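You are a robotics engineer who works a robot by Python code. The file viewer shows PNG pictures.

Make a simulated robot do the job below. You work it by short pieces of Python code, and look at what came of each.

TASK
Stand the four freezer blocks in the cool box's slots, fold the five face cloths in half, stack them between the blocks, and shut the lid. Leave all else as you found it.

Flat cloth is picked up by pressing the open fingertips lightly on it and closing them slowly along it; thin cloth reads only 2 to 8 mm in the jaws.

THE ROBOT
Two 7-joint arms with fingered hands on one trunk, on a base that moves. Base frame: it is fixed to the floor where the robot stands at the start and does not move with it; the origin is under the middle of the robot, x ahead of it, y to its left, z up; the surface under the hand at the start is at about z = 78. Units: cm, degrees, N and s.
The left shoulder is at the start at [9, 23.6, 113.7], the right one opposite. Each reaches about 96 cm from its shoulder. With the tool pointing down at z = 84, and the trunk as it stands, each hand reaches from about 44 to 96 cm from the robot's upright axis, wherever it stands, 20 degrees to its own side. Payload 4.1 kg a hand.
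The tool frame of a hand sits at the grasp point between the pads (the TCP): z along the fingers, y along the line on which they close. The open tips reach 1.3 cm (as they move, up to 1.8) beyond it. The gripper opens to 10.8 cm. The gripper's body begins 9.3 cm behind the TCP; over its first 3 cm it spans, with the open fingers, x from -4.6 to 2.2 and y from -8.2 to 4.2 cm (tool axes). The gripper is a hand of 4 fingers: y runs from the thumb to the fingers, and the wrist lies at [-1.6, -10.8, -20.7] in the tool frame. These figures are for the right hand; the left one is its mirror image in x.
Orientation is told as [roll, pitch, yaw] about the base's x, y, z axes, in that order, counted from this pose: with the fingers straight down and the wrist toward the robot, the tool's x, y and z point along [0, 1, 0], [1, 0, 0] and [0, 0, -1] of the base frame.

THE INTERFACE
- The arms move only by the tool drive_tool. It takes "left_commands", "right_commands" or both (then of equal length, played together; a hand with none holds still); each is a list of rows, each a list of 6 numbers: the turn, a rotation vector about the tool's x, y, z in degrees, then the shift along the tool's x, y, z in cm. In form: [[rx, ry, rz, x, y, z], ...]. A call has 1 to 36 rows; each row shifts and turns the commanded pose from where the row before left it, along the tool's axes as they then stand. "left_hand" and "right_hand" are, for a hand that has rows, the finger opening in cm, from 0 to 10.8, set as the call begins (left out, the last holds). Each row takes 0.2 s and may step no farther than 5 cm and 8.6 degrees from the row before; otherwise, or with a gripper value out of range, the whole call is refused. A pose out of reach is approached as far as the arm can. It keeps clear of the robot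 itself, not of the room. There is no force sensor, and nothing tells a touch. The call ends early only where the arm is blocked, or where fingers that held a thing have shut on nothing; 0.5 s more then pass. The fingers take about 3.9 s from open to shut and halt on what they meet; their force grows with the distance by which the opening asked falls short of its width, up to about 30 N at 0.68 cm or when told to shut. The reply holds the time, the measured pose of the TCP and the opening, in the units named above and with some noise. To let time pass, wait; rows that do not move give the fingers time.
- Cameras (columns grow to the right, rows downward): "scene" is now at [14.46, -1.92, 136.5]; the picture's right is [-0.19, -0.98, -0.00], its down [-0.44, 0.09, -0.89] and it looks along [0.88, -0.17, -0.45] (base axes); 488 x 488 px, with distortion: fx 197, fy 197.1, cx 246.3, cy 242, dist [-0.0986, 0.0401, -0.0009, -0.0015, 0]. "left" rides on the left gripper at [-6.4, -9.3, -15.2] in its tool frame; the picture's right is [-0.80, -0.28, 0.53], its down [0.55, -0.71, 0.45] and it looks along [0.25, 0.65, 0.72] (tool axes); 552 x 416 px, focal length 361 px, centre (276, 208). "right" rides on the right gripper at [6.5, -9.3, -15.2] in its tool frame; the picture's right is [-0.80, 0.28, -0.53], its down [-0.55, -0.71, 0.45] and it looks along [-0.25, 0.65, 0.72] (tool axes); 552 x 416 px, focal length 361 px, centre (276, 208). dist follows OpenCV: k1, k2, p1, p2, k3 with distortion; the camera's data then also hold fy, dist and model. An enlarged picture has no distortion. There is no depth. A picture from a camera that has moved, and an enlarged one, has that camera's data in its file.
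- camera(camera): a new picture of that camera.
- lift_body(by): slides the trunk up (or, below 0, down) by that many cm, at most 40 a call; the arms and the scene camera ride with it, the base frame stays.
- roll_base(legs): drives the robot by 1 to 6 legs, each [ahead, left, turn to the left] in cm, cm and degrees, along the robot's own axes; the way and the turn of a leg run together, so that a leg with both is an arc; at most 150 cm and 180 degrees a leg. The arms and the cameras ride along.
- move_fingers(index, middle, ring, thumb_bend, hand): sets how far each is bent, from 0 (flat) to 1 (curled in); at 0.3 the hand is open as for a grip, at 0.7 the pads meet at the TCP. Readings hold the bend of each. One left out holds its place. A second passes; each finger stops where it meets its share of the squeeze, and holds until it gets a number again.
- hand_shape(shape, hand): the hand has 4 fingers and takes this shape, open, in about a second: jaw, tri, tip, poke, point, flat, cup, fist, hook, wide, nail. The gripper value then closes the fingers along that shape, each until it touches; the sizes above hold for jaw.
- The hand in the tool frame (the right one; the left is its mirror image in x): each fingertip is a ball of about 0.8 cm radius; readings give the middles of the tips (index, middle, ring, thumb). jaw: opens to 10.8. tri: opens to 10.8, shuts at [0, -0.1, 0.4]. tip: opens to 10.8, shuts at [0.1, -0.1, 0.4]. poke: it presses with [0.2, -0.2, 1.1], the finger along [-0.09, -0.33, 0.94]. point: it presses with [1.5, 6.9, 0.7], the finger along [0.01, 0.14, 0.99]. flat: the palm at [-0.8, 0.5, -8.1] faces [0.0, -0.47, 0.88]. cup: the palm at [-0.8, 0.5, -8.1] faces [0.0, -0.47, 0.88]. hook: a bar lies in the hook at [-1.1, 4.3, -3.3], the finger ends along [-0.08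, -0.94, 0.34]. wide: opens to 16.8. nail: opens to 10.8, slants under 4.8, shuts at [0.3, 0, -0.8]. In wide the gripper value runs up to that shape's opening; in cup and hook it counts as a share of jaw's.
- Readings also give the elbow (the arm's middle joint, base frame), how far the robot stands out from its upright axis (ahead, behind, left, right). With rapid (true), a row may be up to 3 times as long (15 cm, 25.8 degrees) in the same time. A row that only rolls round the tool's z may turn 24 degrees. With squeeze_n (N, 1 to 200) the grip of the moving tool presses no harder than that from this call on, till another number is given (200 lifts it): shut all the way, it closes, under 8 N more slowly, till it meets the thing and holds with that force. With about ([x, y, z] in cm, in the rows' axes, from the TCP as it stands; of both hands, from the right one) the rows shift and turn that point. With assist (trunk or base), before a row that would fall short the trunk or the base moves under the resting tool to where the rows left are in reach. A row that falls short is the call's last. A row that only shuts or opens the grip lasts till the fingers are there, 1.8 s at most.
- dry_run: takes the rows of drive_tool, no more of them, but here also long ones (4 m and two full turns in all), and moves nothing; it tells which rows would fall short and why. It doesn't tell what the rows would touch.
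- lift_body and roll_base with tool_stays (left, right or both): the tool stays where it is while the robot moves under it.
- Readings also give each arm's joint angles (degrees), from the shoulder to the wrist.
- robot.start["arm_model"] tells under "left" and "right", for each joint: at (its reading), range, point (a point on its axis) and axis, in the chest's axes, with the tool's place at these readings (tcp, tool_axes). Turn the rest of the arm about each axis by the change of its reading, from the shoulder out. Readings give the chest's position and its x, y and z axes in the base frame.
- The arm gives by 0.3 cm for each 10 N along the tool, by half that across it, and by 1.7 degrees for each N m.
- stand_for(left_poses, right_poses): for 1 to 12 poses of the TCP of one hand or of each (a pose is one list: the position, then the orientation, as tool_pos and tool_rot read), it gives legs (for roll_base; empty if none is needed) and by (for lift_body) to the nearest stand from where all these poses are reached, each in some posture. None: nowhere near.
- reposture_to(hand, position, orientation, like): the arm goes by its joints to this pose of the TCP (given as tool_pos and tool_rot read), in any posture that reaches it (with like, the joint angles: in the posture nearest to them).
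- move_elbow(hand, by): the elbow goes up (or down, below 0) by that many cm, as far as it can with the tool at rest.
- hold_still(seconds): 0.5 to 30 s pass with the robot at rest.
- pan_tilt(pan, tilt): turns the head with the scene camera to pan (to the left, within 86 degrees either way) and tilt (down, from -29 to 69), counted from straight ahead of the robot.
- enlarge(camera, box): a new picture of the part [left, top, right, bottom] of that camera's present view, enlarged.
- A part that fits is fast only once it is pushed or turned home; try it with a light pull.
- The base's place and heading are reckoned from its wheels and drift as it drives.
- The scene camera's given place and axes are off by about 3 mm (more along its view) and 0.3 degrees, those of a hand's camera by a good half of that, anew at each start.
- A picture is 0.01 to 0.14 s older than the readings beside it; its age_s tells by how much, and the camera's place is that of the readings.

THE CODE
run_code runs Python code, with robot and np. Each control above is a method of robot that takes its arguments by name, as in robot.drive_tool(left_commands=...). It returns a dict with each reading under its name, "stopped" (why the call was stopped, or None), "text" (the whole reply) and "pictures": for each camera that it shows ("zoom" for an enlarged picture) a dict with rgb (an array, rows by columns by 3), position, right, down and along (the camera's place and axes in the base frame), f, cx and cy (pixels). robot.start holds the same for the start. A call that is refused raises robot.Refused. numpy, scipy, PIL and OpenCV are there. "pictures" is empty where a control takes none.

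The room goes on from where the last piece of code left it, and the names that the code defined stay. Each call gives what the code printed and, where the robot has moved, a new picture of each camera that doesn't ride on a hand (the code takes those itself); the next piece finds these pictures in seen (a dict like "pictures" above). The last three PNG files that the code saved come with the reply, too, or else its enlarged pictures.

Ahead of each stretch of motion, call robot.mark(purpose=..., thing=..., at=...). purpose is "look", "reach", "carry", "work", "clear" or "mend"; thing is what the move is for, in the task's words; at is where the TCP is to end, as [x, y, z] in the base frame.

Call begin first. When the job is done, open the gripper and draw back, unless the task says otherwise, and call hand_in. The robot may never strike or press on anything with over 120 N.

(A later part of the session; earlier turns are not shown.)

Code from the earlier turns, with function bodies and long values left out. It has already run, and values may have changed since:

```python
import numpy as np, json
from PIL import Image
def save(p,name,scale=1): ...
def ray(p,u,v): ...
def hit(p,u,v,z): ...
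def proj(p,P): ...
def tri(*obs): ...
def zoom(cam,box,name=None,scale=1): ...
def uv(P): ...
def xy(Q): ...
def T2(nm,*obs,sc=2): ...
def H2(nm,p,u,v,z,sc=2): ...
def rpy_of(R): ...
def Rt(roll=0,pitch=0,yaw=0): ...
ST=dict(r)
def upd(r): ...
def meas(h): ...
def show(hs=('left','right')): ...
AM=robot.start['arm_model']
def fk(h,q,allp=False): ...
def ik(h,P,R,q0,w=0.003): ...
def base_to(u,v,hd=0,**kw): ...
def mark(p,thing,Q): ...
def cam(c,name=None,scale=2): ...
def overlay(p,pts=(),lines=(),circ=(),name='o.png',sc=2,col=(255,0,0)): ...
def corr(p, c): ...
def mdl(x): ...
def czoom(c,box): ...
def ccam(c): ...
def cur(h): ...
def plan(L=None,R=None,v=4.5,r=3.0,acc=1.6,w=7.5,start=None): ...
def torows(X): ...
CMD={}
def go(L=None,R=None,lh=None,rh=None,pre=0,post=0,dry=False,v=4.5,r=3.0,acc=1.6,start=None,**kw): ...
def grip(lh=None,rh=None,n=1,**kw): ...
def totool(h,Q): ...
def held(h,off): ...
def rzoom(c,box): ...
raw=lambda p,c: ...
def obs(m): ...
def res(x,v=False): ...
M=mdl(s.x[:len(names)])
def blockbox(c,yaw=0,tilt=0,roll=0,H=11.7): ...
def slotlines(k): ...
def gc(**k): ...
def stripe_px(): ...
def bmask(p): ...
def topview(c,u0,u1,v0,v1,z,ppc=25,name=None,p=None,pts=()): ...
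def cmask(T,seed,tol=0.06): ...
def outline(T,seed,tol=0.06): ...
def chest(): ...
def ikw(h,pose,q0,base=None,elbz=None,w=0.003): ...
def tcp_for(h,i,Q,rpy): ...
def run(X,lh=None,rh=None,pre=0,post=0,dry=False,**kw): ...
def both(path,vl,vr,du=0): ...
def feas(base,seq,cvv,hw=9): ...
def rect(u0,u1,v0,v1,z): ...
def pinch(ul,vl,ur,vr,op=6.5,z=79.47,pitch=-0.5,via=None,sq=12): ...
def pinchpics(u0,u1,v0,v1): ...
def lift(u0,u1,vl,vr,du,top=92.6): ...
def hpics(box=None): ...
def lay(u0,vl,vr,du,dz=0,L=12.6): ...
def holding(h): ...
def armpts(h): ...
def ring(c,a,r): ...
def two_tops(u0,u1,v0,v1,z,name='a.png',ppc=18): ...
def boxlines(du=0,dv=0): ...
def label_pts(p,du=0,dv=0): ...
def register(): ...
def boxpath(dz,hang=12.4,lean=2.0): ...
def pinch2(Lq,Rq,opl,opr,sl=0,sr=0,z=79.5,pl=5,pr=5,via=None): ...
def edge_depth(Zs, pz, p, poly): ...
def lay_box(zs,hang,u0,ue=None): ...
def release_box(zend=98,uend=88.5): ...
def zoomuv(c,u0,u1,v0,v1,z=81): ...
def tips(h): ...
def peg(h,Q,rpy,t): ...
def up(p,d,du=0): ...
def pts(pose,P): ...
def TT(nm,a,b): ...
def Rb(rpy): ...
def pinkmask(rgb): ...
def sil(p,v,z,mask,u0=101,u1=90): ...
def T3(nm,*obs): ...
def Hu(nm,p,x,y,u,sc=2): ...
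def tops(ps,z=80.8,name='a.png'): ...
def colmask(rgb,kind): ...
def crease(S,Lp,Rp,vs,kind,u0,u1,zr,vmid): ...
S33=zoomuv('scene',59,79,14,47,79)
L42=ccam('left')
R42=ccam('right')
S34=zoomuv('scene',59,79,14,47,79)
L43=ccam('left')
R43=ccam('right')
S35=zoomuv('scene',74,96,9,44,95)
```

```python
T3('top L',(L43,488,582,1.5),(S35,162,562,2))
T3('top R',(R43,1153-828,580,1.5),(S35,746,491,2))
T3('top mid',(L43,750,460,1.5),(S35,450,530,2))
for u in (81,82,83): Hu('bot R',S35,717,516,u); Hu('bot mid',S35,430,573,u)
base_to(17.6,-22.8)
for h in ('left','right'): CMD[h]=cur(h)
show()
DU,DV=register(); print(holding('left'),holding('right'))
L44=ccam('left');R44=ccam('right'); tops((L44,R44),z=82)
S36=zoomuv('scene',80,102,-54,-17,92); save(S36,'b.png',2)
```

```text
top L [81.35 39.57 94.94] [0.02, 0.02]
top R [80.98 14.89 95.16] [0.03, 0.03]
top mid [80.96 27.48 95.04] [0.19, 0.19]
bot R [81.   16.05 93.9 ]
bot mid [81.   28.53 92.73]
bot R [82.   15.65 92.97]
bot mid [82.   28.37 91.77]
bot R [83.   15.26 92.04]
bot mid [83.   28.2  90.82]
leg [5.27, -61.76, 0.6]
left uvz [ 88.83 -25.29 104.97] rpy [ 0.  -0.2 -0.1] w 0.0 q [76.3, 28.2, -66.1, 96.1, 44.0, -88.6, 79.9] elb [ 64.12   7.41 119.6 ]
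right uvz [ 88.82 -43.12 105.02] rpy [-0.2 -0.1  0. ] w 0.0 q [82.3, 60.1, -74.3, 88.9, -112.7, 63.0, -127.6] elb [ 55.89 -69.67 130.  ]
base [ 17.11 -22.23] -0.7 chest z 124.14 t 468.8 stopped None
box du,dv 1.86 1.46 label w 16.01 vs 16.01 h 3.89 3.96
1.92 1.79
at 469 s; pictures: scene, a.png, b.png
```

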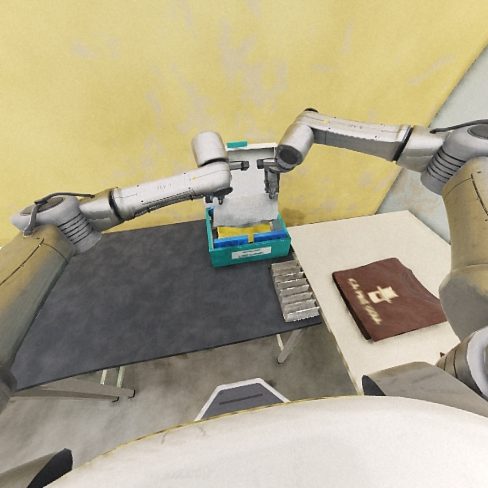

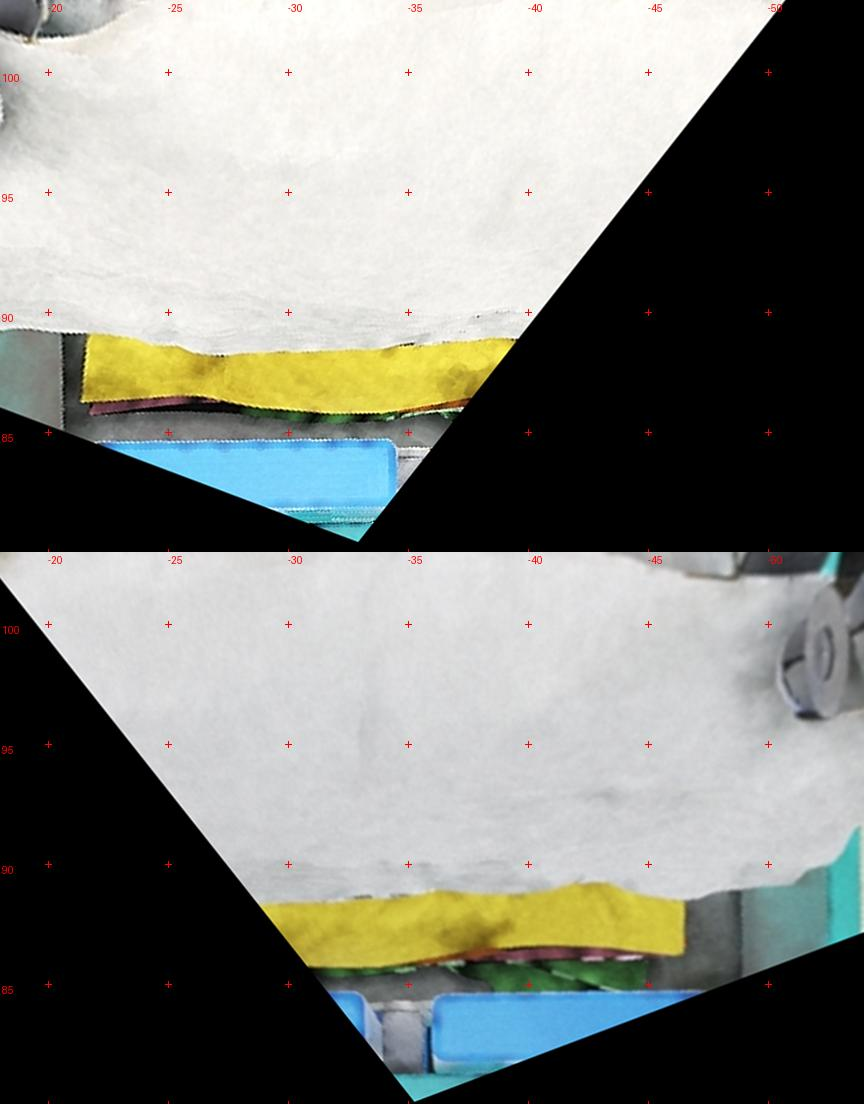

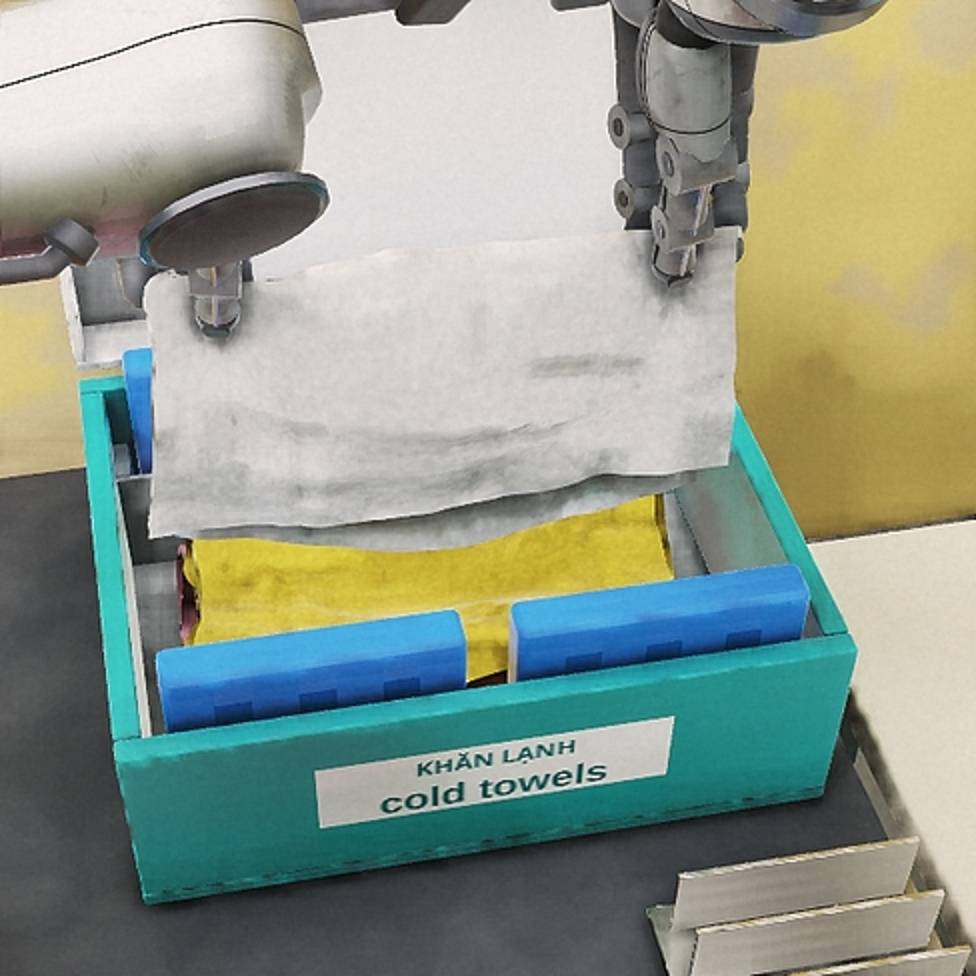

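```python
vl,vr=-25.7,-43.5
gc(**both([(88.3,99,0),(87.9,95.8,0),(87.9,94.4,0),(88.9,92.6,0),(91.1,90.3,-2),(93.8,88.3,-5),(96.0,86.8,-8)],vl,vr),v=[2.0,1.5,0.9,1.0,1.1,1.1,0.8],r=[2,1,0.6,1,1,1],acc=0.5)
print(cur('left'),cur('right'),holding('left'),holding('right'))
L45=ccam('left');R45=ccam('right'); Image.fromarray(np.hstack([L45['rgb'],R45['rgb']])).resize((1656,624),Image.LANCZOS).save('a.png')
S37=zoomuv('scene',80,102,-54,-20,84); save(S37,'c.png',2)
```

```text
["left joints allow a turn about the tool's z of: [50.0, -30.0]", "right joints allow a turn about the tool's z of: [100.0, -20.0]"]
[ 95.98 -25.7   86.82   0.1   -8.1    0.  ] [ 95.97 -43.55  86.78   0.    -7.9    0.1 ] 1.7449999999999999 1.79
at 474 s; pictures: scene, a.png, c.png
```

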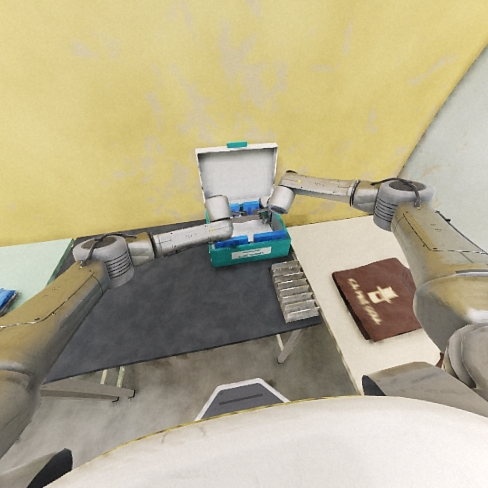

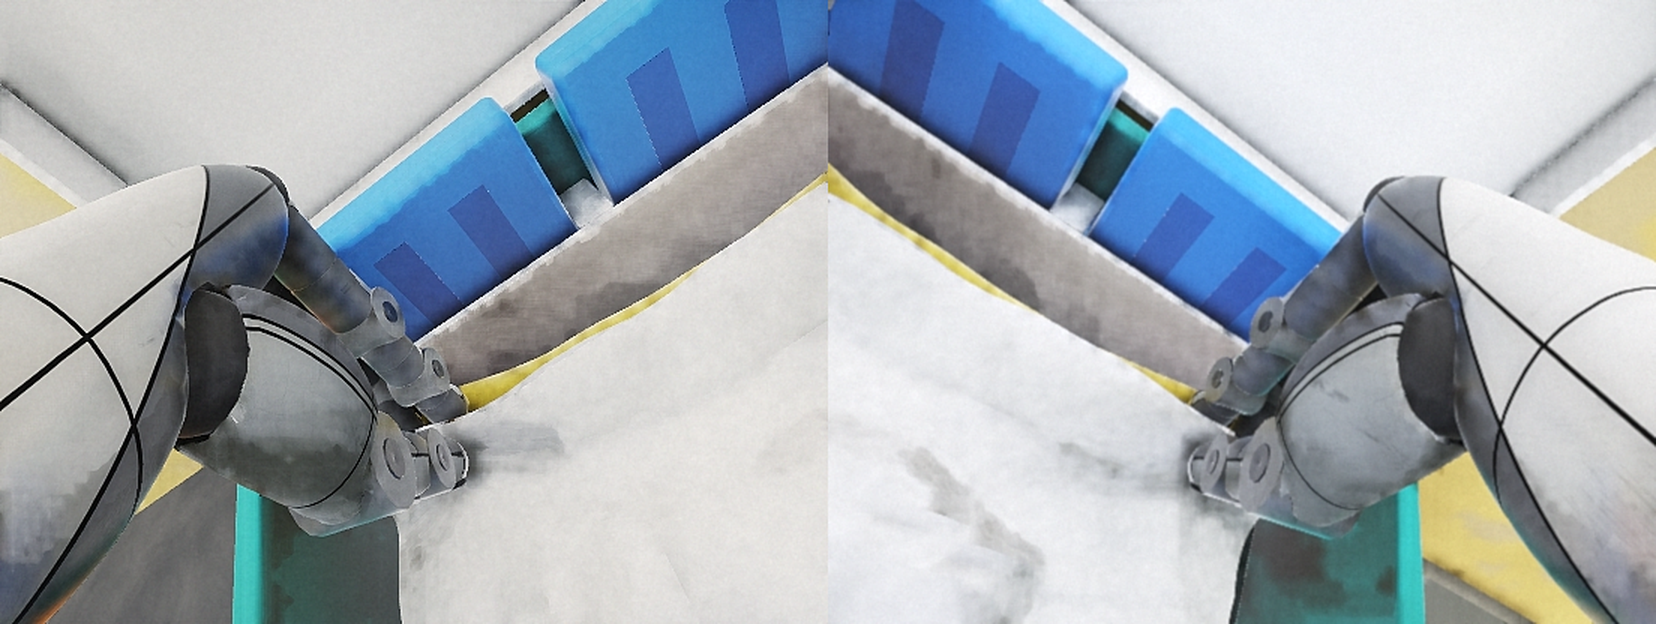

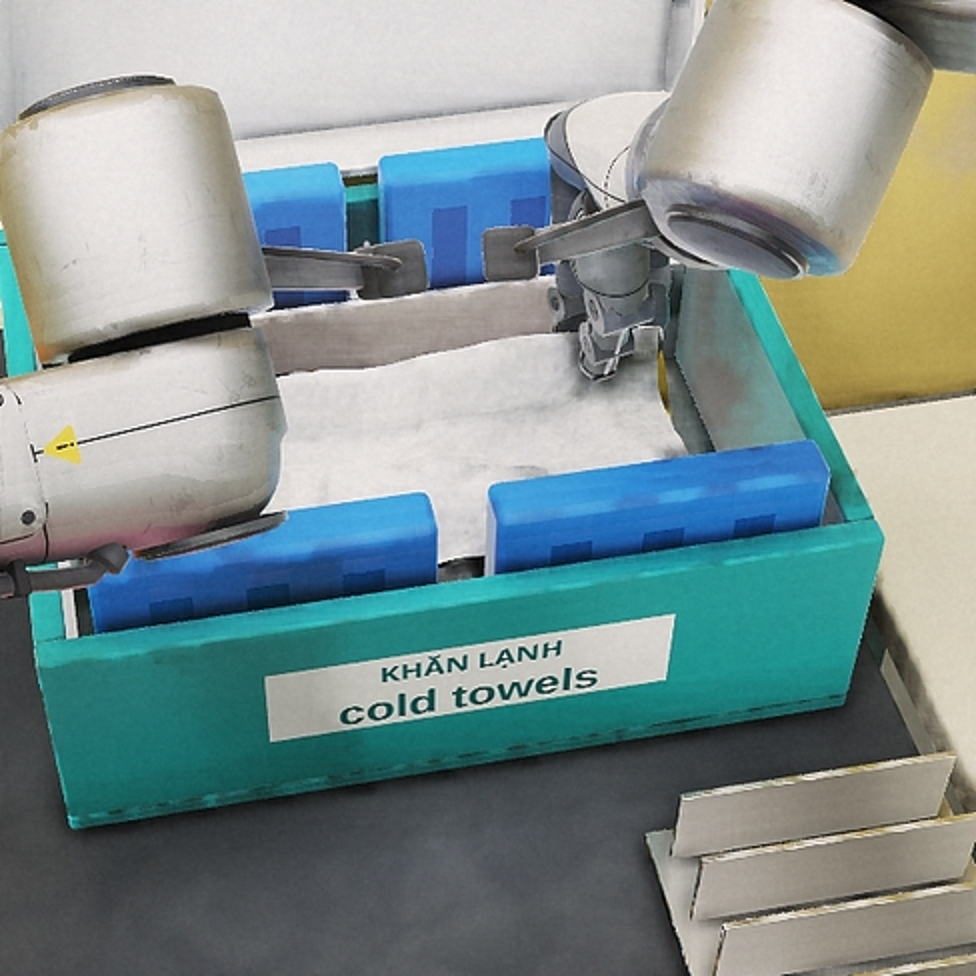

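```python
mark('clear','white face cloth',[89.5,-34.6,99])
X={h:np.array([CMD[h]+np.r_[0.0*t,0,0,0,0,0] for t in np.linspace(0,1,4)]) for h in ('left','right')}
run(X,lh=2.6,rh=2.6,post=3)
print(ST['left_width'],ST['right_width'])
gc(**both([(96.2,89,-8),(96.0,91.5,-7),(94.5,94.5,-3),(89.5,99,0)],vl,vr),v=[1.0,1.5,2.5,3],r=1.5)
L46=ccam('left');R46=ccam('right'); tops((L46,R46),z=82.5)
S38=zoomuv('scene',80,102,-54,-20,84); save(S38,'c.png',2)
Image.fromarray(np.hstack([L46['rgb'],R46['rgb']])).resize((1656,624),Image.LANCZOS).save('b.png')
```

```text
["left joints allow a turn about the tool's z of: [50.0, -30.0]", "right joints allow a turn about the tool's z of: [100.0, -20.0]"]
2.75 2.52
["left joints allow a turn about the tool's z of: [120.0, -30.0]", "right joints allow a turn about the tool's z of: [140.0, -20.0]"]
at 478 s; pictures: scene, a.png, c.png, b.png
```

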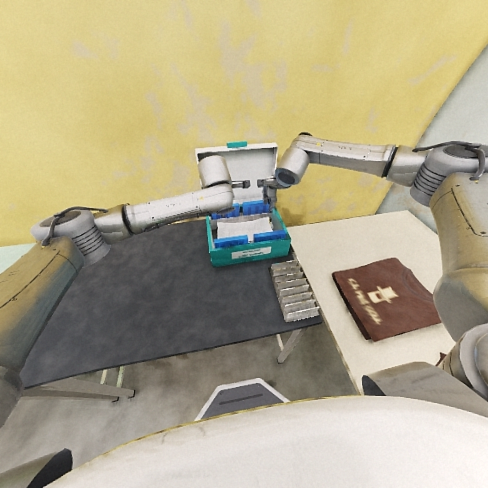

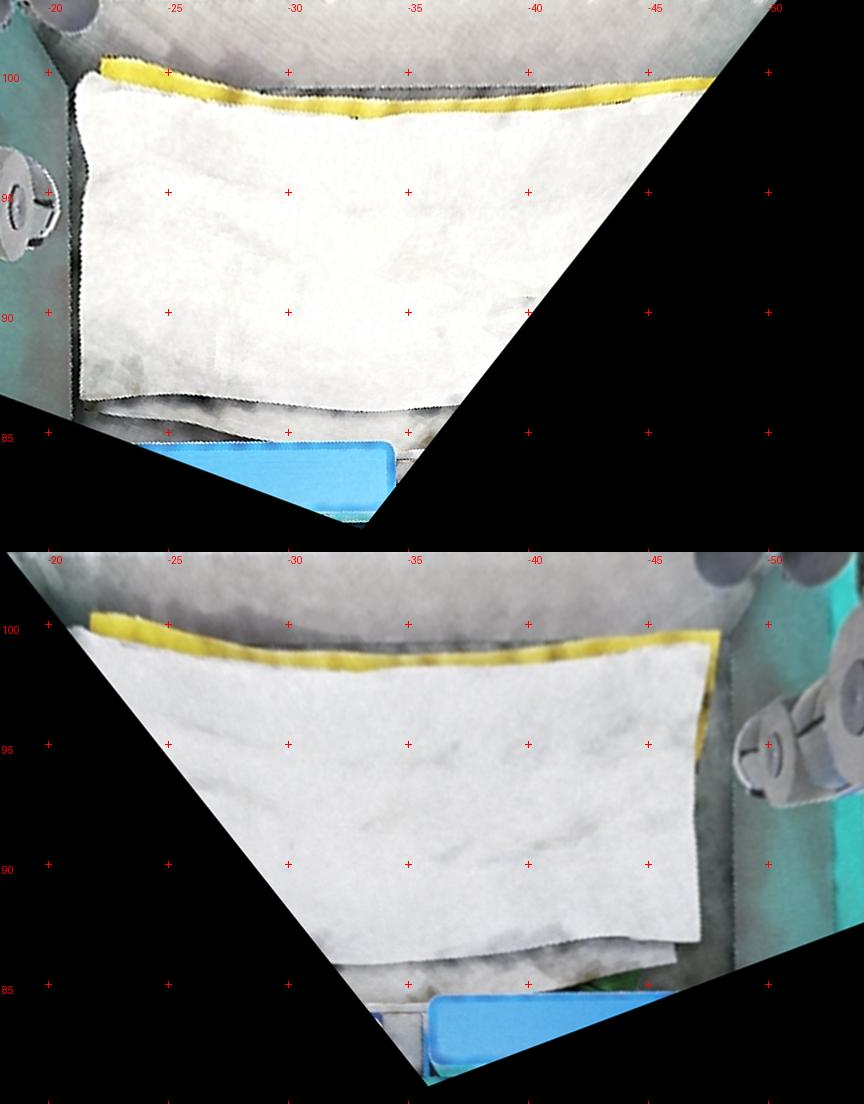

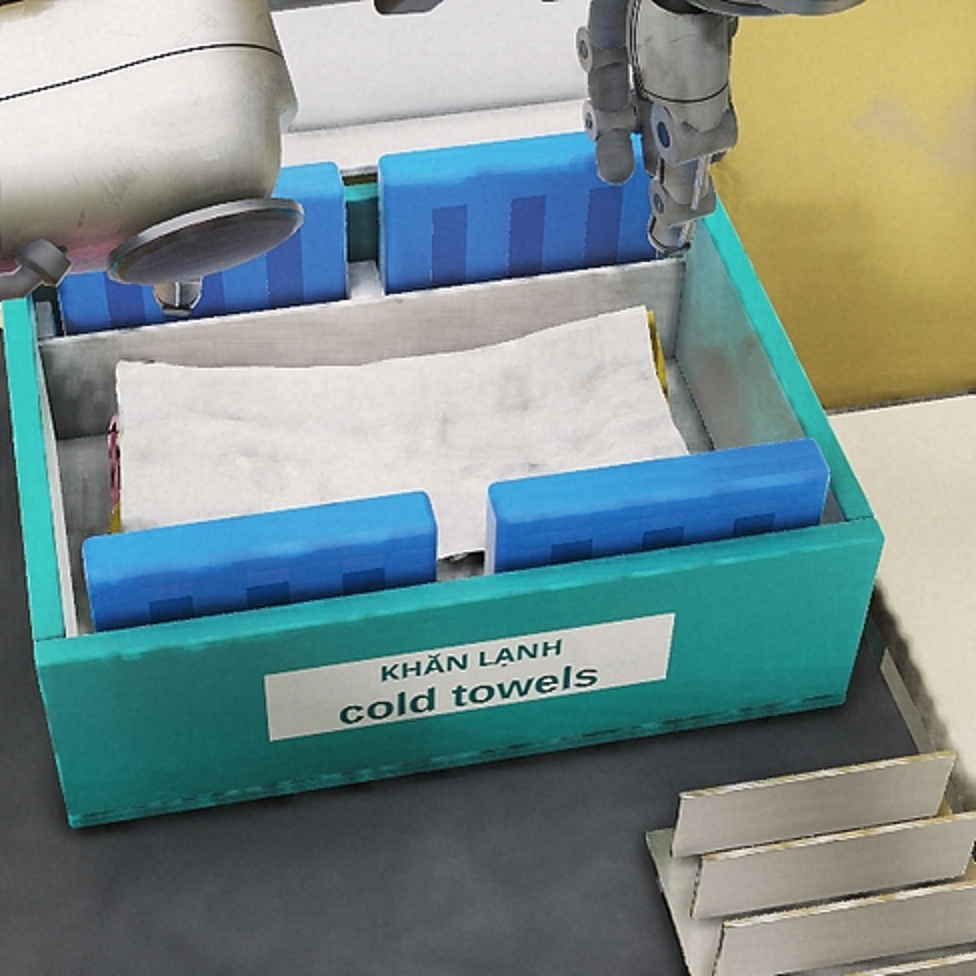

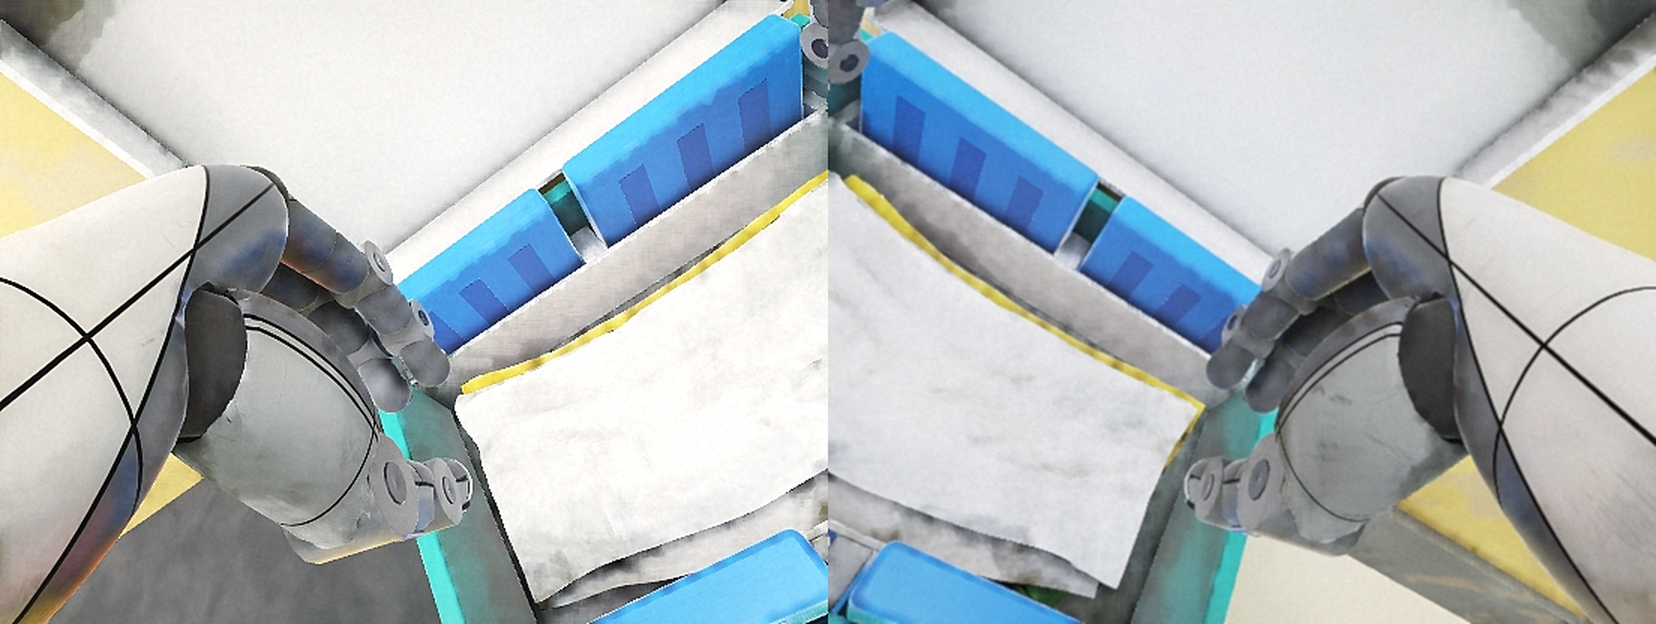

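```python
Image.fromarray(np.hstack([L44['rgb'],R44['rgb']])).resize((1656,624),Image.LANCZOS).save('a.png')
full=ccam('scene'); q=proj(full,xy([106,-34.7,104])); SL=czoom('scene',[q[0]-48,q[1]-48,q[0]+48,q[1]+48]); save(SL,'b.png',2)
q=proj(full,xy([107,-34.7,115])); ST1=czoom('scene',[q[0]-16,q[1]-16,q[0]+16,q[1]+16]); save(ST1,'c.png',2)
print(M)
```

```text
{'u0': np.float64(77.9818910823253), 'v0': np.float64(-36.33030866534197), 'yaw': np.float64(0.12616691621079582), 'W': np.float64(32.27711414205291), 'D': np.float64(25.532096762978576), 't': np.float64(1.136462521511896), 'zr': np.float64(88.47350076622574), 'zf': np.float64(79.06258161093214), 'zd': np.float64(84.97117805842815), 's': np.float64(2.5069519587419524), 'rh': np.float64(0.7581462921482484), 'dt': np.float64(0.4043318507792559), 'zt': np.float64(78.10720373795797), 'b1': np.float64(53.515040535415196), 'b2': np.float64(59.30083669179184), 'b3': np.float64(65.10417586667012), 'b4': np.float64(70.87391602083656), 'bv': np.float64(-48.34442738958496), 'bw': np.float64(12.871015083033063), 'bt': np.float64(2.1680903579246946), 'bz': np.float64(90.45506755527121), 'sw': np.float64(4.369448217657647), 'sz': np.float64(88.73906999709217), 'er': np.float64(14.178510357550591), 'hu': np.float64(92.9085507754818), 'hv': np.float64(-28.690601572176885), 'hz': np.float64(97.90804789935697), 'hl': np.float64(8.282429829586135), 'hy': np.float64(-1.0449354710126293), 'B': <function mdl.<locals>.<lambda> at 0x7f6045bfafc0>}
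at 478 s; pictures: a.png, b.png, c.png
```

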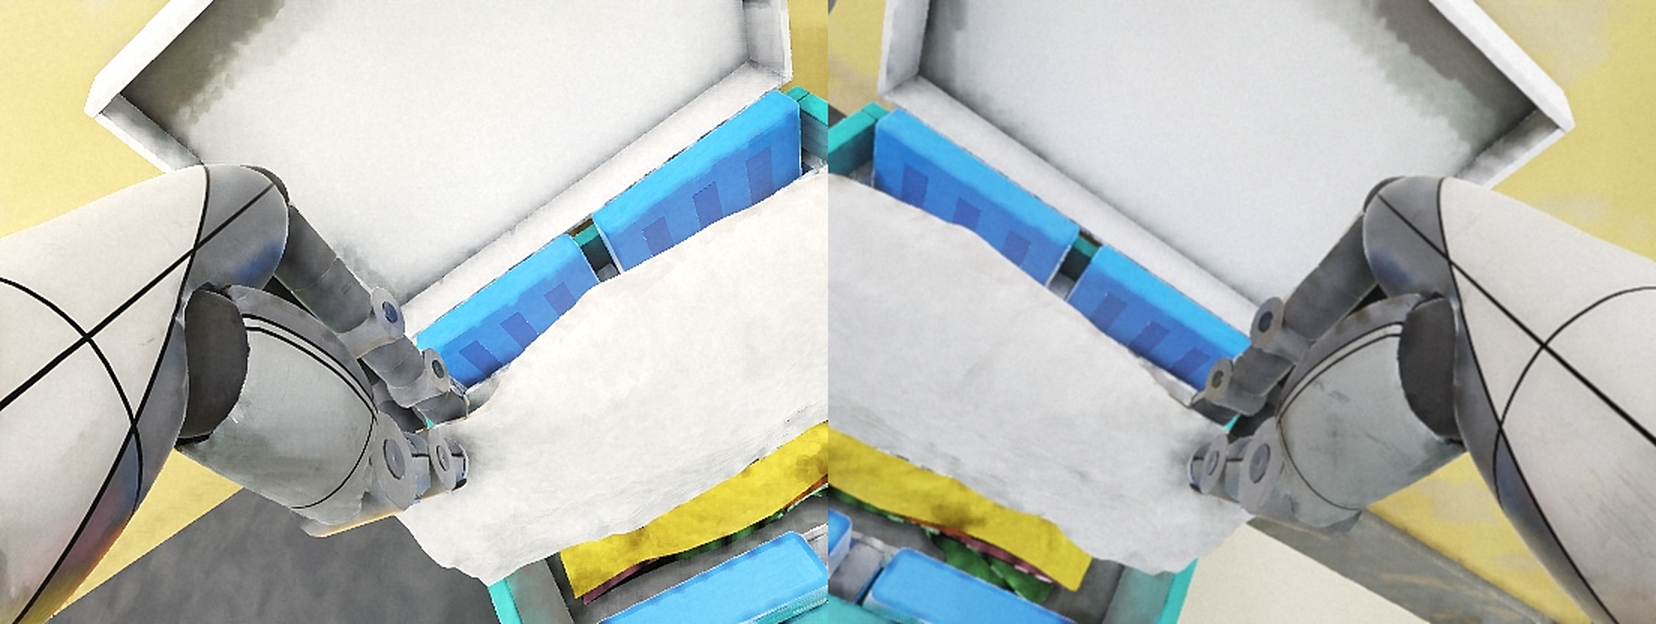

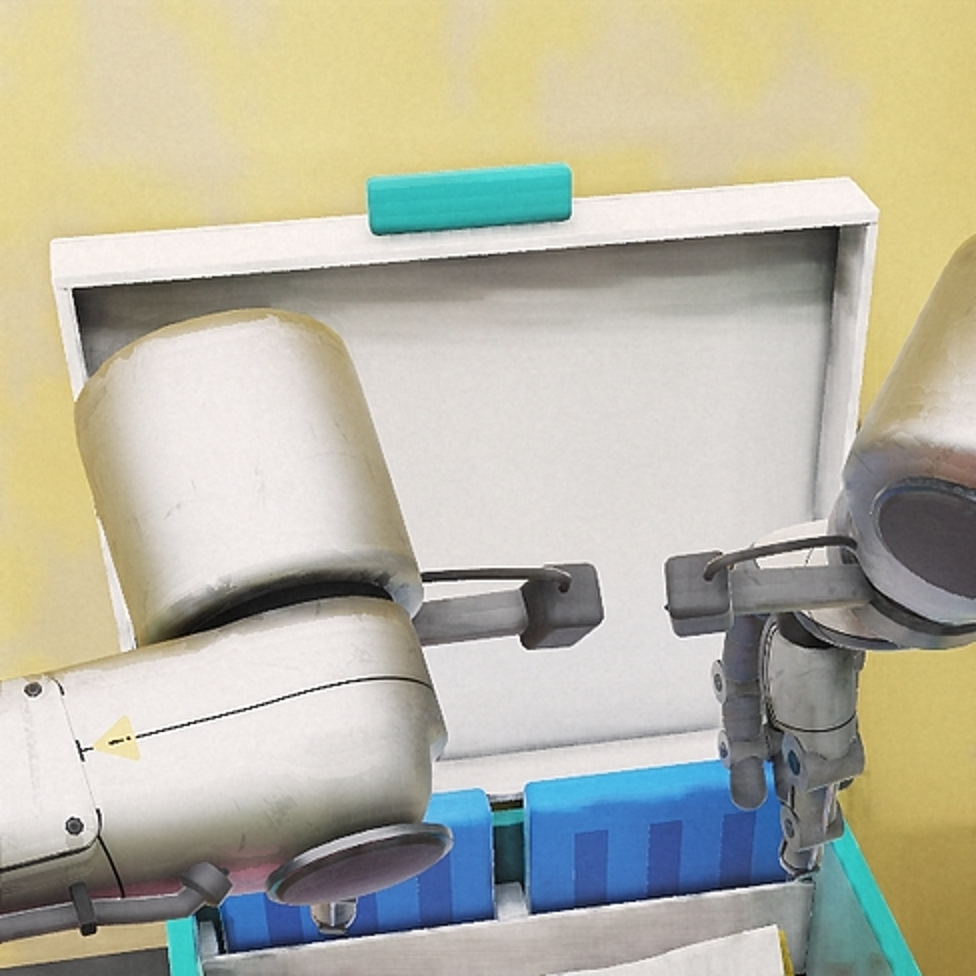

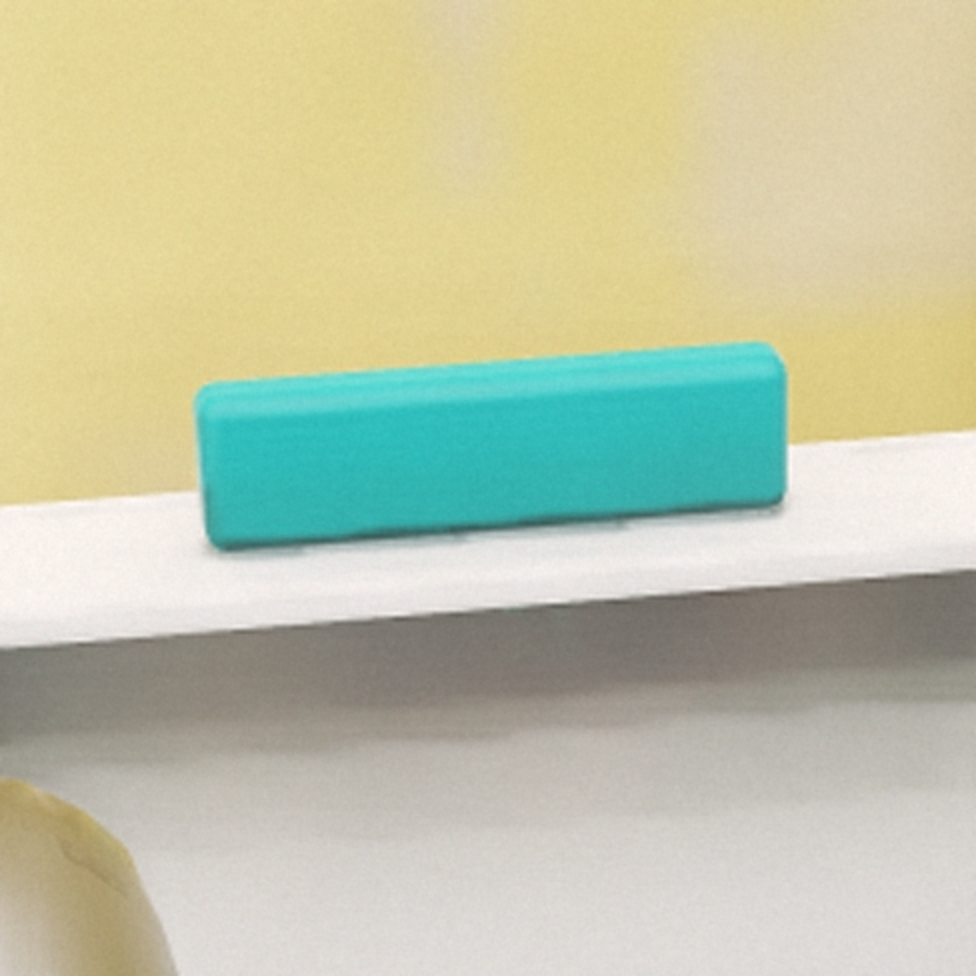

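```python
A1=T3('rim L',(L44,85,110,1.5),(SL,53,279,2)); A2=T3('back L',(L44,97,75,1.5),(SL,51,240,2))
B1=T3('rim R',(R44,1574-828,124,1.5),(SL,879,212,2)); B2=T3('back R',(R44,1566-828,92,1.5),(SL,849,178,2))
T3('lid low R rim',(L44,792,77,1.5),(S36,735,320,2)) if False else None
def Hv(nm,p,x,y,v,sc=1.5):
    o=uv(p['position']); a=uv(hit(p,(x+.5)/sc-.5,(y+.5)/sc-.5,80)); t=(v-o[1])/(a[1]-o[1]); print(nm,(o+t*(a-o)).round(2))
Hv('lid low R rim corner',L44,792,78,-50.85); Hv('box far R top corner',L44,803,88,-50.85)
Hv('lid low L rim corner',R44,880-828,96,-18.6); Hv('box far L top corner',R44,872-828,102,-18.6)
Hv('inner low R',L44,746,60,-50.3); Hv('inner low L',R44,918-828,75,-19.2)
for u in (106.5,107.5,108.5,109.5):
    print(u)
    Hu('tab base front L',ST1,215,549,u); Hu('tab top front L',ST1,205,415,u); Hu('tab top back L',ST1,205,383,u); Hu('tab base R',ST1,783,503,u)
# wall
full=ccam('scene'); q=proj(full,xy([110,-5,78.1])); W1=czoom('scene',[q[0]-40,q[1]-40,q[0]+40,q[1]+40]); save(W1,'a.png',2)
```

```text
rim L [106.56 -18.48 114.43] [0.06, 0.06]
back L [110.75 -18.43 114.25] [0.09, 0.09]
rim R [107.05 -50.72 114.43] [0.07, 0.07]
back R [110.13 -50.45 114.55] [0.02, 0.02]
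lid low R rim corner [106.23 -50.85  88.68]
box far R top corner [105.28 -50.85  88.36]
lid low L rim corner [105.69 -18.6   88.69]
box far L top corner [104.98 -18.6   88.6 ]
inner low R [109.83 -50.3   88.8 ]
inner low L [108.43 -19.2   89.52]
106.5
tab base front L [106.5  -30.56 115.14]
tab top front L [106.5  -30.55 116.82]
tab top back L [106.5  -30.58 117.21]
tab base R [106.5  -38.19 115.2 ]
107.5
tab base front L [107.5  -30.65 114.75]
tab top front L [107.5  -30.64 116.45]
tab top back L [107.5  -30.67 116.85]
tab base R [107.5  -38.38 114.8 ]
108.5
tab base front L [108.5  -30.75 114.35]
tab top front L [108.5  -30.73 116.08]
tab top back L [108.5  -30.76 116.48]
tab base R [108.5  -38.58 114.41]
109.5
tab base front L [109.5  -30.84 113.96]
tab top front L [109.5  -30.83 115.71]
tab top back L [109.5  -30.86 116.11]
tab base R [109.5  -38.77 114.02]
at 478 s; pictures: a.png
```

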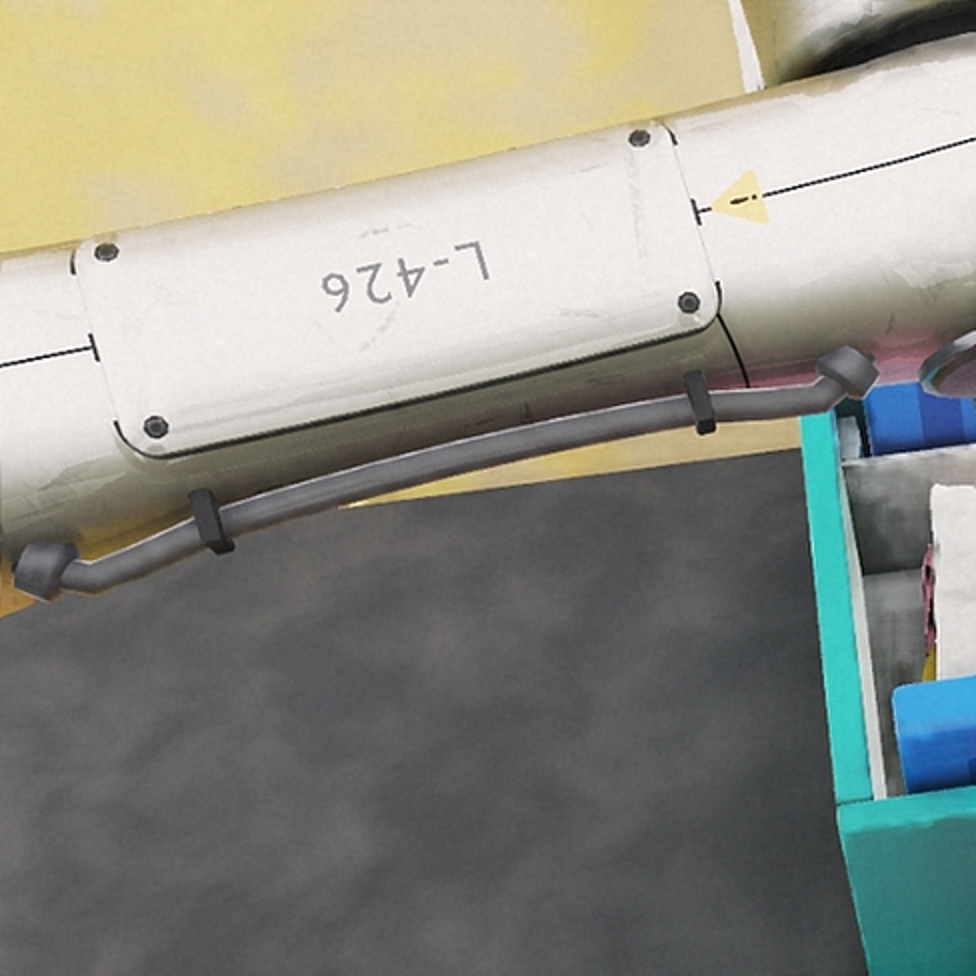

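```python
HU,HZ=105.75,88.45
def arc(P0,ang,v,roll):
    r=np.array([P0[0]-HU,P0[1]-HZ]); a=np.radians(ang); c,s=np.cos(a),np.sin(a)
    return [HU+c*r[0]-s*r[1],v,HZ+s*r[0]+c*r[1],roll,0,-90]
q=ST['right_joint angles']; lo,hi=np.array(AM['right']['range']).T
P0=(108.5,115.9)
seq=[[89.5,-43.5,99,0,0,0],[89,-42,104,15,0,-25],[91,-39,111,35,0,-55],[96,-36,117,55,0,-80],[101,-34.65,118.8,66,0,-90]]+[arc(P0,a,-34.65,66-a*0.15) for a in (0,15,30,45,60,75,92)]+[[81,-34.65,94,30,0,-90]]
for pose in seq:
    q,e,el=ikw('right',np.array(pose,float),q); c,A=chest(); P_=fk('right',q,True)[2]
    print(np.round(pose,1).tolist(),q.round(0),round(e,2),int(np.minimum(q-lo,hi-q).min()),el.round(0),uv(A@P_[5]+c).round(0))
```

```text
[89.5, -43.5, 99.0, 0.0, 0.0, 0.0] [  78.   57.  -76.   86. -117.   58. -127.] 0.0 45 [ 57. -69. 127.] [ 79. -45. 120.]
[89, -42, 104, 15, 0, -25] [  78.   59.  -71.   93. -121.   67.  -94.] 0.0 42 [ 56. -70. 128.] [ 76. -44. 124.]
[91, -39, 111, 35, 0, -55] [  81.   54.  -65.   98. -134.   84.  -53.] 0.0 30 [ 58. -67. 128.] [ 74. -38. 127.]
[96, -36, 117, 55, 0, -80] [  86.   41.  -64.   90. -151.  101.  -26.] 0.0 13 [ 62. -59. 129.] [ 77. -28. 128.]
[101.0, -34.6, 118.8, 66.0, 0.0, -90.0] [  88.   32.  -66.   76. -161.  102.  -18.] 0.0 2 [ 64. -53. 128.] [ 81. -24. 126.]
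[108.5, -34.6, 115.9, 66.0, 0.0, -90.0] [  89.   23.  -68.   52. -163.   87.  -20.] 0.0 1 [ 65. -47. 127.] [ 89. -24. 123.]
[101.3, -34.6, 115.7, 63.8, 0.0, -90.0] [  88.   31.  -70.   74. -159.  100.  -16.] 0.0 5 [ 64. -52. 128.] [ 82. -24. 123.]
[94.4, -34.6, 113.6, 61.5, 0.0, -90.0] [  86.   35.  -71.   89. -156.  110.  -11.] 0.0 5 [ 64. -55. 127.] [ 75. -24. 122.]
[88.3, -34.6, 109.8, 59.2, 0.0, -90.0] [  88.   36.  -79.   99. -147.  114.    0.] 0.0 1 [ 64. -55. 128.] [ 70. -24. 119.]
[83.4, -34.6, 104.6, 57.0, 0.0, -90.0] [  90.   35.  -89.  104. -140.  114.   13.] 0.0 1 [ 64. -54. 129.] [ 65. -24. 114.]
[79.9, -34.6, 98.2, 54.8, 0.0, -90.0] [  86.   31.  -94.  105. -140.  114.   19.] 0.0 1 [ 64. -53. 125.] [ 62. -24. 109.]
[78.2, -34.6, 90.2, 52.2, 0.0, -90.0] [  79.   27.  -98.  101. -144.  112.   22.] 0.0 3 [ 64. -52. 120.] [ 61. -24. 102.]
[81.0, -34.6, 94.0, 30.0, 0.0, -90.0] [  84.   33.  -89.   92. -126.  105.   -4.] 0.0 9 [ 64. -54. 124.] [ 69. -24. 111.]
at 478 s; pictures: none, as the robot has not moved
```

```python
def test(h,seq):
    q=ST[h+'_joint angles']; lo,hi=np.array(AM[h]['range']).T; c,A=chest()
    for pose in seq:
        q,e,el=ikw(h,np.array(pose,float),q); P_=fk(h,q,True)[2]
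        print(np.round(pose,1).tolist(),q.round(0),round(e,2),int(np.minimum(q-lo,hi-q).min()),el.round(0),uv(A@P_[5]+c).round(0))
print('left')
test('left',[[89.5,-25.7,99,0,0,0],[89,-27,104,15,0,-25],[91,-30,111,35,0,-55],[96,-33,117,55,0,-80],[101,-34.65,118.8,66,0,-90]]+[arc(P0,a,-34.65,66-a*0.15) for a in (0,15,30,45,60,75,92)]+[[81,-34.65,94,30,0,-90]])
print('right, thumb right')
def arc2(*a): p=arc(*a); p[3]=-p[3]; p[5]=90; return p
test('right',[[89.5,-43.5,99,0,0,0],[89,-42,104,-15,-10,25],[91,-39,111,-35,-15,55],[96,-36,117,-55,-8,80],[101,-34.65,118.8,-66,0,90]]+[arc2(P0,a,-34.65,66-a*0.15) for a in (0,15,30,45,60,75,92)]+[[81,-34.65,94,-30,0,90]])
```

```text
left
[89.5, -25.7, 99.0, 0.0, 0.0, 0.0] [ 73.  26. -70.  91.  40. -83.  80.] 0.0 31 [ 64.   7. 116.] [ 79. -24. 120.]
[89, -27, 104, 15, 0, -25] [ 81.  27. -74.  94.  45. -80.  56.] 0.0 35 [ 65.   6. 122.] [ 78. -26. 124.]
[91, -30, 111, 35, 0, -55] [ 89.  29. -79.  95.  44. -68.  29.] 0.0 46 [ 65.   5. 127.] [ 76. -27. 129.]
[96, -33, 117, 55, 0, -80] [ 92.  31. -83.  91.  35. -46.   9.] 0.0 53 [ 65.   6. 130.] [ 78. -25. 130.]
[101.0, -34.6, 118.8, 66.0, 0.0, -90.0] [ 90.  29. -83.  80.  27. -30.   0.] 0.0 52 [ 65.   5. 128.] [ 83. -24. 129.]
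[108.5, -34.6, 115.9, 66.0, 0.0, -90.0] [ 91.  21. -90.  57.  37. -15.  -7.] 0.0 43 [ 65.  -0. 127.] [ 90. -24. 126.]
[101.3, -34.6, 115.7, 63.8, 0.0, -90.0] [ 88.  28. -84.  78.  27. -28.   1.] 0.0 51 [ 65.   5. 127.] [ 83. -24. 126.]
[94.4, -34.6, 113.6, 61.5, 0.0, -90.0] [ 85.  32. -83.  93.  22. -38.   7.] 0.0 50 [ 65.   8. 125.] [ 77. -24. 125.]
[88.3, -34.6, 109.8, 59.2, 0.0, -90.0] [ 80.  33. -83. 104.  16. -46.  11.] 0.0 40 [ 64.   9. 122.] [ 71. -24. 122.]
[83.4, -34.6, 104.6, 57.0, 0.0, -90.0] [ 75.  32. -84. 109.  10. -52.  15.] 0.0 34 [ 64.  10. 118.] [ 67. -24. 117.]
[79.9, -34.6, 98.2, 54.8, 0.0, -90.0] [ 68.  29. -87. 110.   3. -53.  17.] 0.0 33 [ 62.  10. 113.] [ 64. -24. 111.]
[78.2, -34.6, 90.2, 52.2, 0.0, -90.0] [ 60.  27. -89. 105.  -4. -50.  18.] 0.0 39 [ 60.  10. 108.] [ 63. -24. 104.]
[81.0, -34.6, 94.0, 30.0, 0.0, -90.0] [ 76.  30. -88. 103.  38. -40.  12.] 0.0 41 [ 64.   9. 118.] [ 72. -24. 113.]
right, thumb right
[89.5, -43.5, 99.0, 0.0, 0.0, 0.0] [  78.   57.  -76.   86. -117.   58. -127.] 0.0 45 [ 57. -69. 127.] [ 79. -45. 120.]
[89, -42, 104, -15, -10, 25] [  82.   62.  -78.   97. -125.   50. -141.] 0.0 30 [ 55. -71. 130.] [ 75. -45. 122.]
[91, -39, 111, -35, -15, 55] [  88.   65.  -82.   99. -126.   33. -165.] 0.0 7 [ 54. -71. 133.] [ 74. -45. 125.]
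[96, -36, 117, -55, -8, 80] [ 113.   58. -115.   89. -130.    4. -169.] 0.01 3 [ 55. -64. 144.] [ 78. -46. 129.]
[101.0, -34.6, 118.8, -66.0, 0.0, 90.0] [ 113.   52. -117.   79. -140.   -5. -171.] 0.0 1 [ 57. -61. 144.] [ 83. -45. 129.]
[108.5, -34.6, 115.9, -66.0, 0.0, 90.0] [ 108.   40. -121.   58. -145.  -15. -162.] 0.0 9 [ 61. -55. 140.] [ 90. -45. 126.]
[101.3, -34.6, 115.7, -63.8, 0.0, 90.0] [ 111.   50. -117.   78. -142.   -5. -169.] 0.0 3 [ 58. -60. 143.] [ 83. -45. 126.]
[94.4, -34.6, 113.6, -61.5, 0.0, 90.0] [ 108.   58. -110.   94. -144.    5. -171.] 0.0 1 [ 56. -65. 142.] [ 77. -45. 125.]
[88.3, -34.6, 109.8, -59.2, 0.0, 90.0] [ 100.   64. -102.  107. -149.   14. -171.] 0.0 1 [ 54. -69. 139.] [ 71. -45. 122.]
[83.4, -34.6, 104.6, -57.0, 0.0, 90.0] [  90.   66.  -95.  116. -156.   22. -169.] 0.0 3 [ 54. -71. 134.] [ 67. -45. 117.]
[79.9, -34.6, 98.2, -54.8, 0.0, 90.0] [  79.   65.  -90.  120. -163.   27. -167.] 0.0 1 [ 54. -72. 129.] [ 64. -45. 111.]
[78.2, -34.6, 90.2, -52.2, 0.0, 90.0] [  71.   61.  -89.  115. -163.   25. -171.] 1.47 1 [ 54. -72. 123.] [ 64. -45. 105.]
[81.0, -34.6, 94.0, -30.0, 0.0, 90.0] [ 106.   50. -126.  102. -150.   -1. -145.] 0.0 14 [ 59. -61. 139.] [ 72. -45. 113.]
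at 478 s; pictures: none, as the robot has not moved
```

```python
mark('reach','lid',[108.5,-34.65,115.9])
Lw=[[88.5,-26.5,104,15,0,-25],[91,-30,111,35,0,-55],[96,-33,116.5,55,0,-80],[102.5,-34.65,118.4,66,0,-90]]
Rw=[[83,-47,101,0,0,0],[75,-51,101,0,0,0],[69,-53,100,0,0,0],[67,-54,99,0,0,0]]
gc(L=Lw,R=Rw,dry=True)
upd(robot.hand_shape(shape='tip',hand='left'))
gc(L=Lw,R=Rw,lh=9.6,v=[3.5,4,4,3],r=3)
show(); print(ST['left_fingertips']); print(tips('left'))
L47=ccam('left'); save(L47,'a.png',2)
full=ccam('scene'); q=proj(full,xy([107,-34.7,115])); ST2=czoom('scene',[q[0]-22,q[1]-22,q[0]+22,q[1]+22]); save(ST2,'c.png',2)
```

```text
20 every row is in reach
left fingertips at the last pose, as now bent (base frame): [[108.4, 10.5, 117.4], [109.0, 11.0, 119.2], [109.5, 11.1, 120.8], [106.8, 14.6, 118.4]]
right fingertips at the last pose, as now bent (base frame): [[85.2, -18.5, 98.6], [86.0, -20.3, 98.6], [86.8, -21.9, 99.0], [81.7, -21.3, 98.7]]
["left joints allow a turn about the tool's z of: [20.0, -110.0]", "right joints allow a turn about the tool's z of: [320.0, -30.0]"]
left uvz [102.49 -34.69 118.35] rpy [ 66.    0.  -90.1] w 9.53 q [89.0, 28.3, -82.3, 77.2, 28.4, -27.9, -2.8] elb [ 65.02   4.88 127.4 ]
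right uvz [ 66.94 -54.03  99.  ] rpy [0.2 0.1 0. ] w 2.5 q [68.0, 90.9, -75.1, 129.2, -123.9, 55.9, -111.9] elb [ 38.61 -81.41 132.  ]
base [ 17.11 -22.23] -0.7 chest z 124.26 t 484.8 stopped None
[[0.0, 5.63, 0.43], [1.03, -0.39, -5.11], [2.66, -0.82, -5.99], [0.75, -5.46, 0.32]]
[[102.87 -40.32 118.18]
 [ 98.24 -34.29 121.37]
 [ 98.1  -33.86 123.22]
 [103.09 -29.23 118.91]]
at 485 s; pictures: scene, a.png, c.png
```

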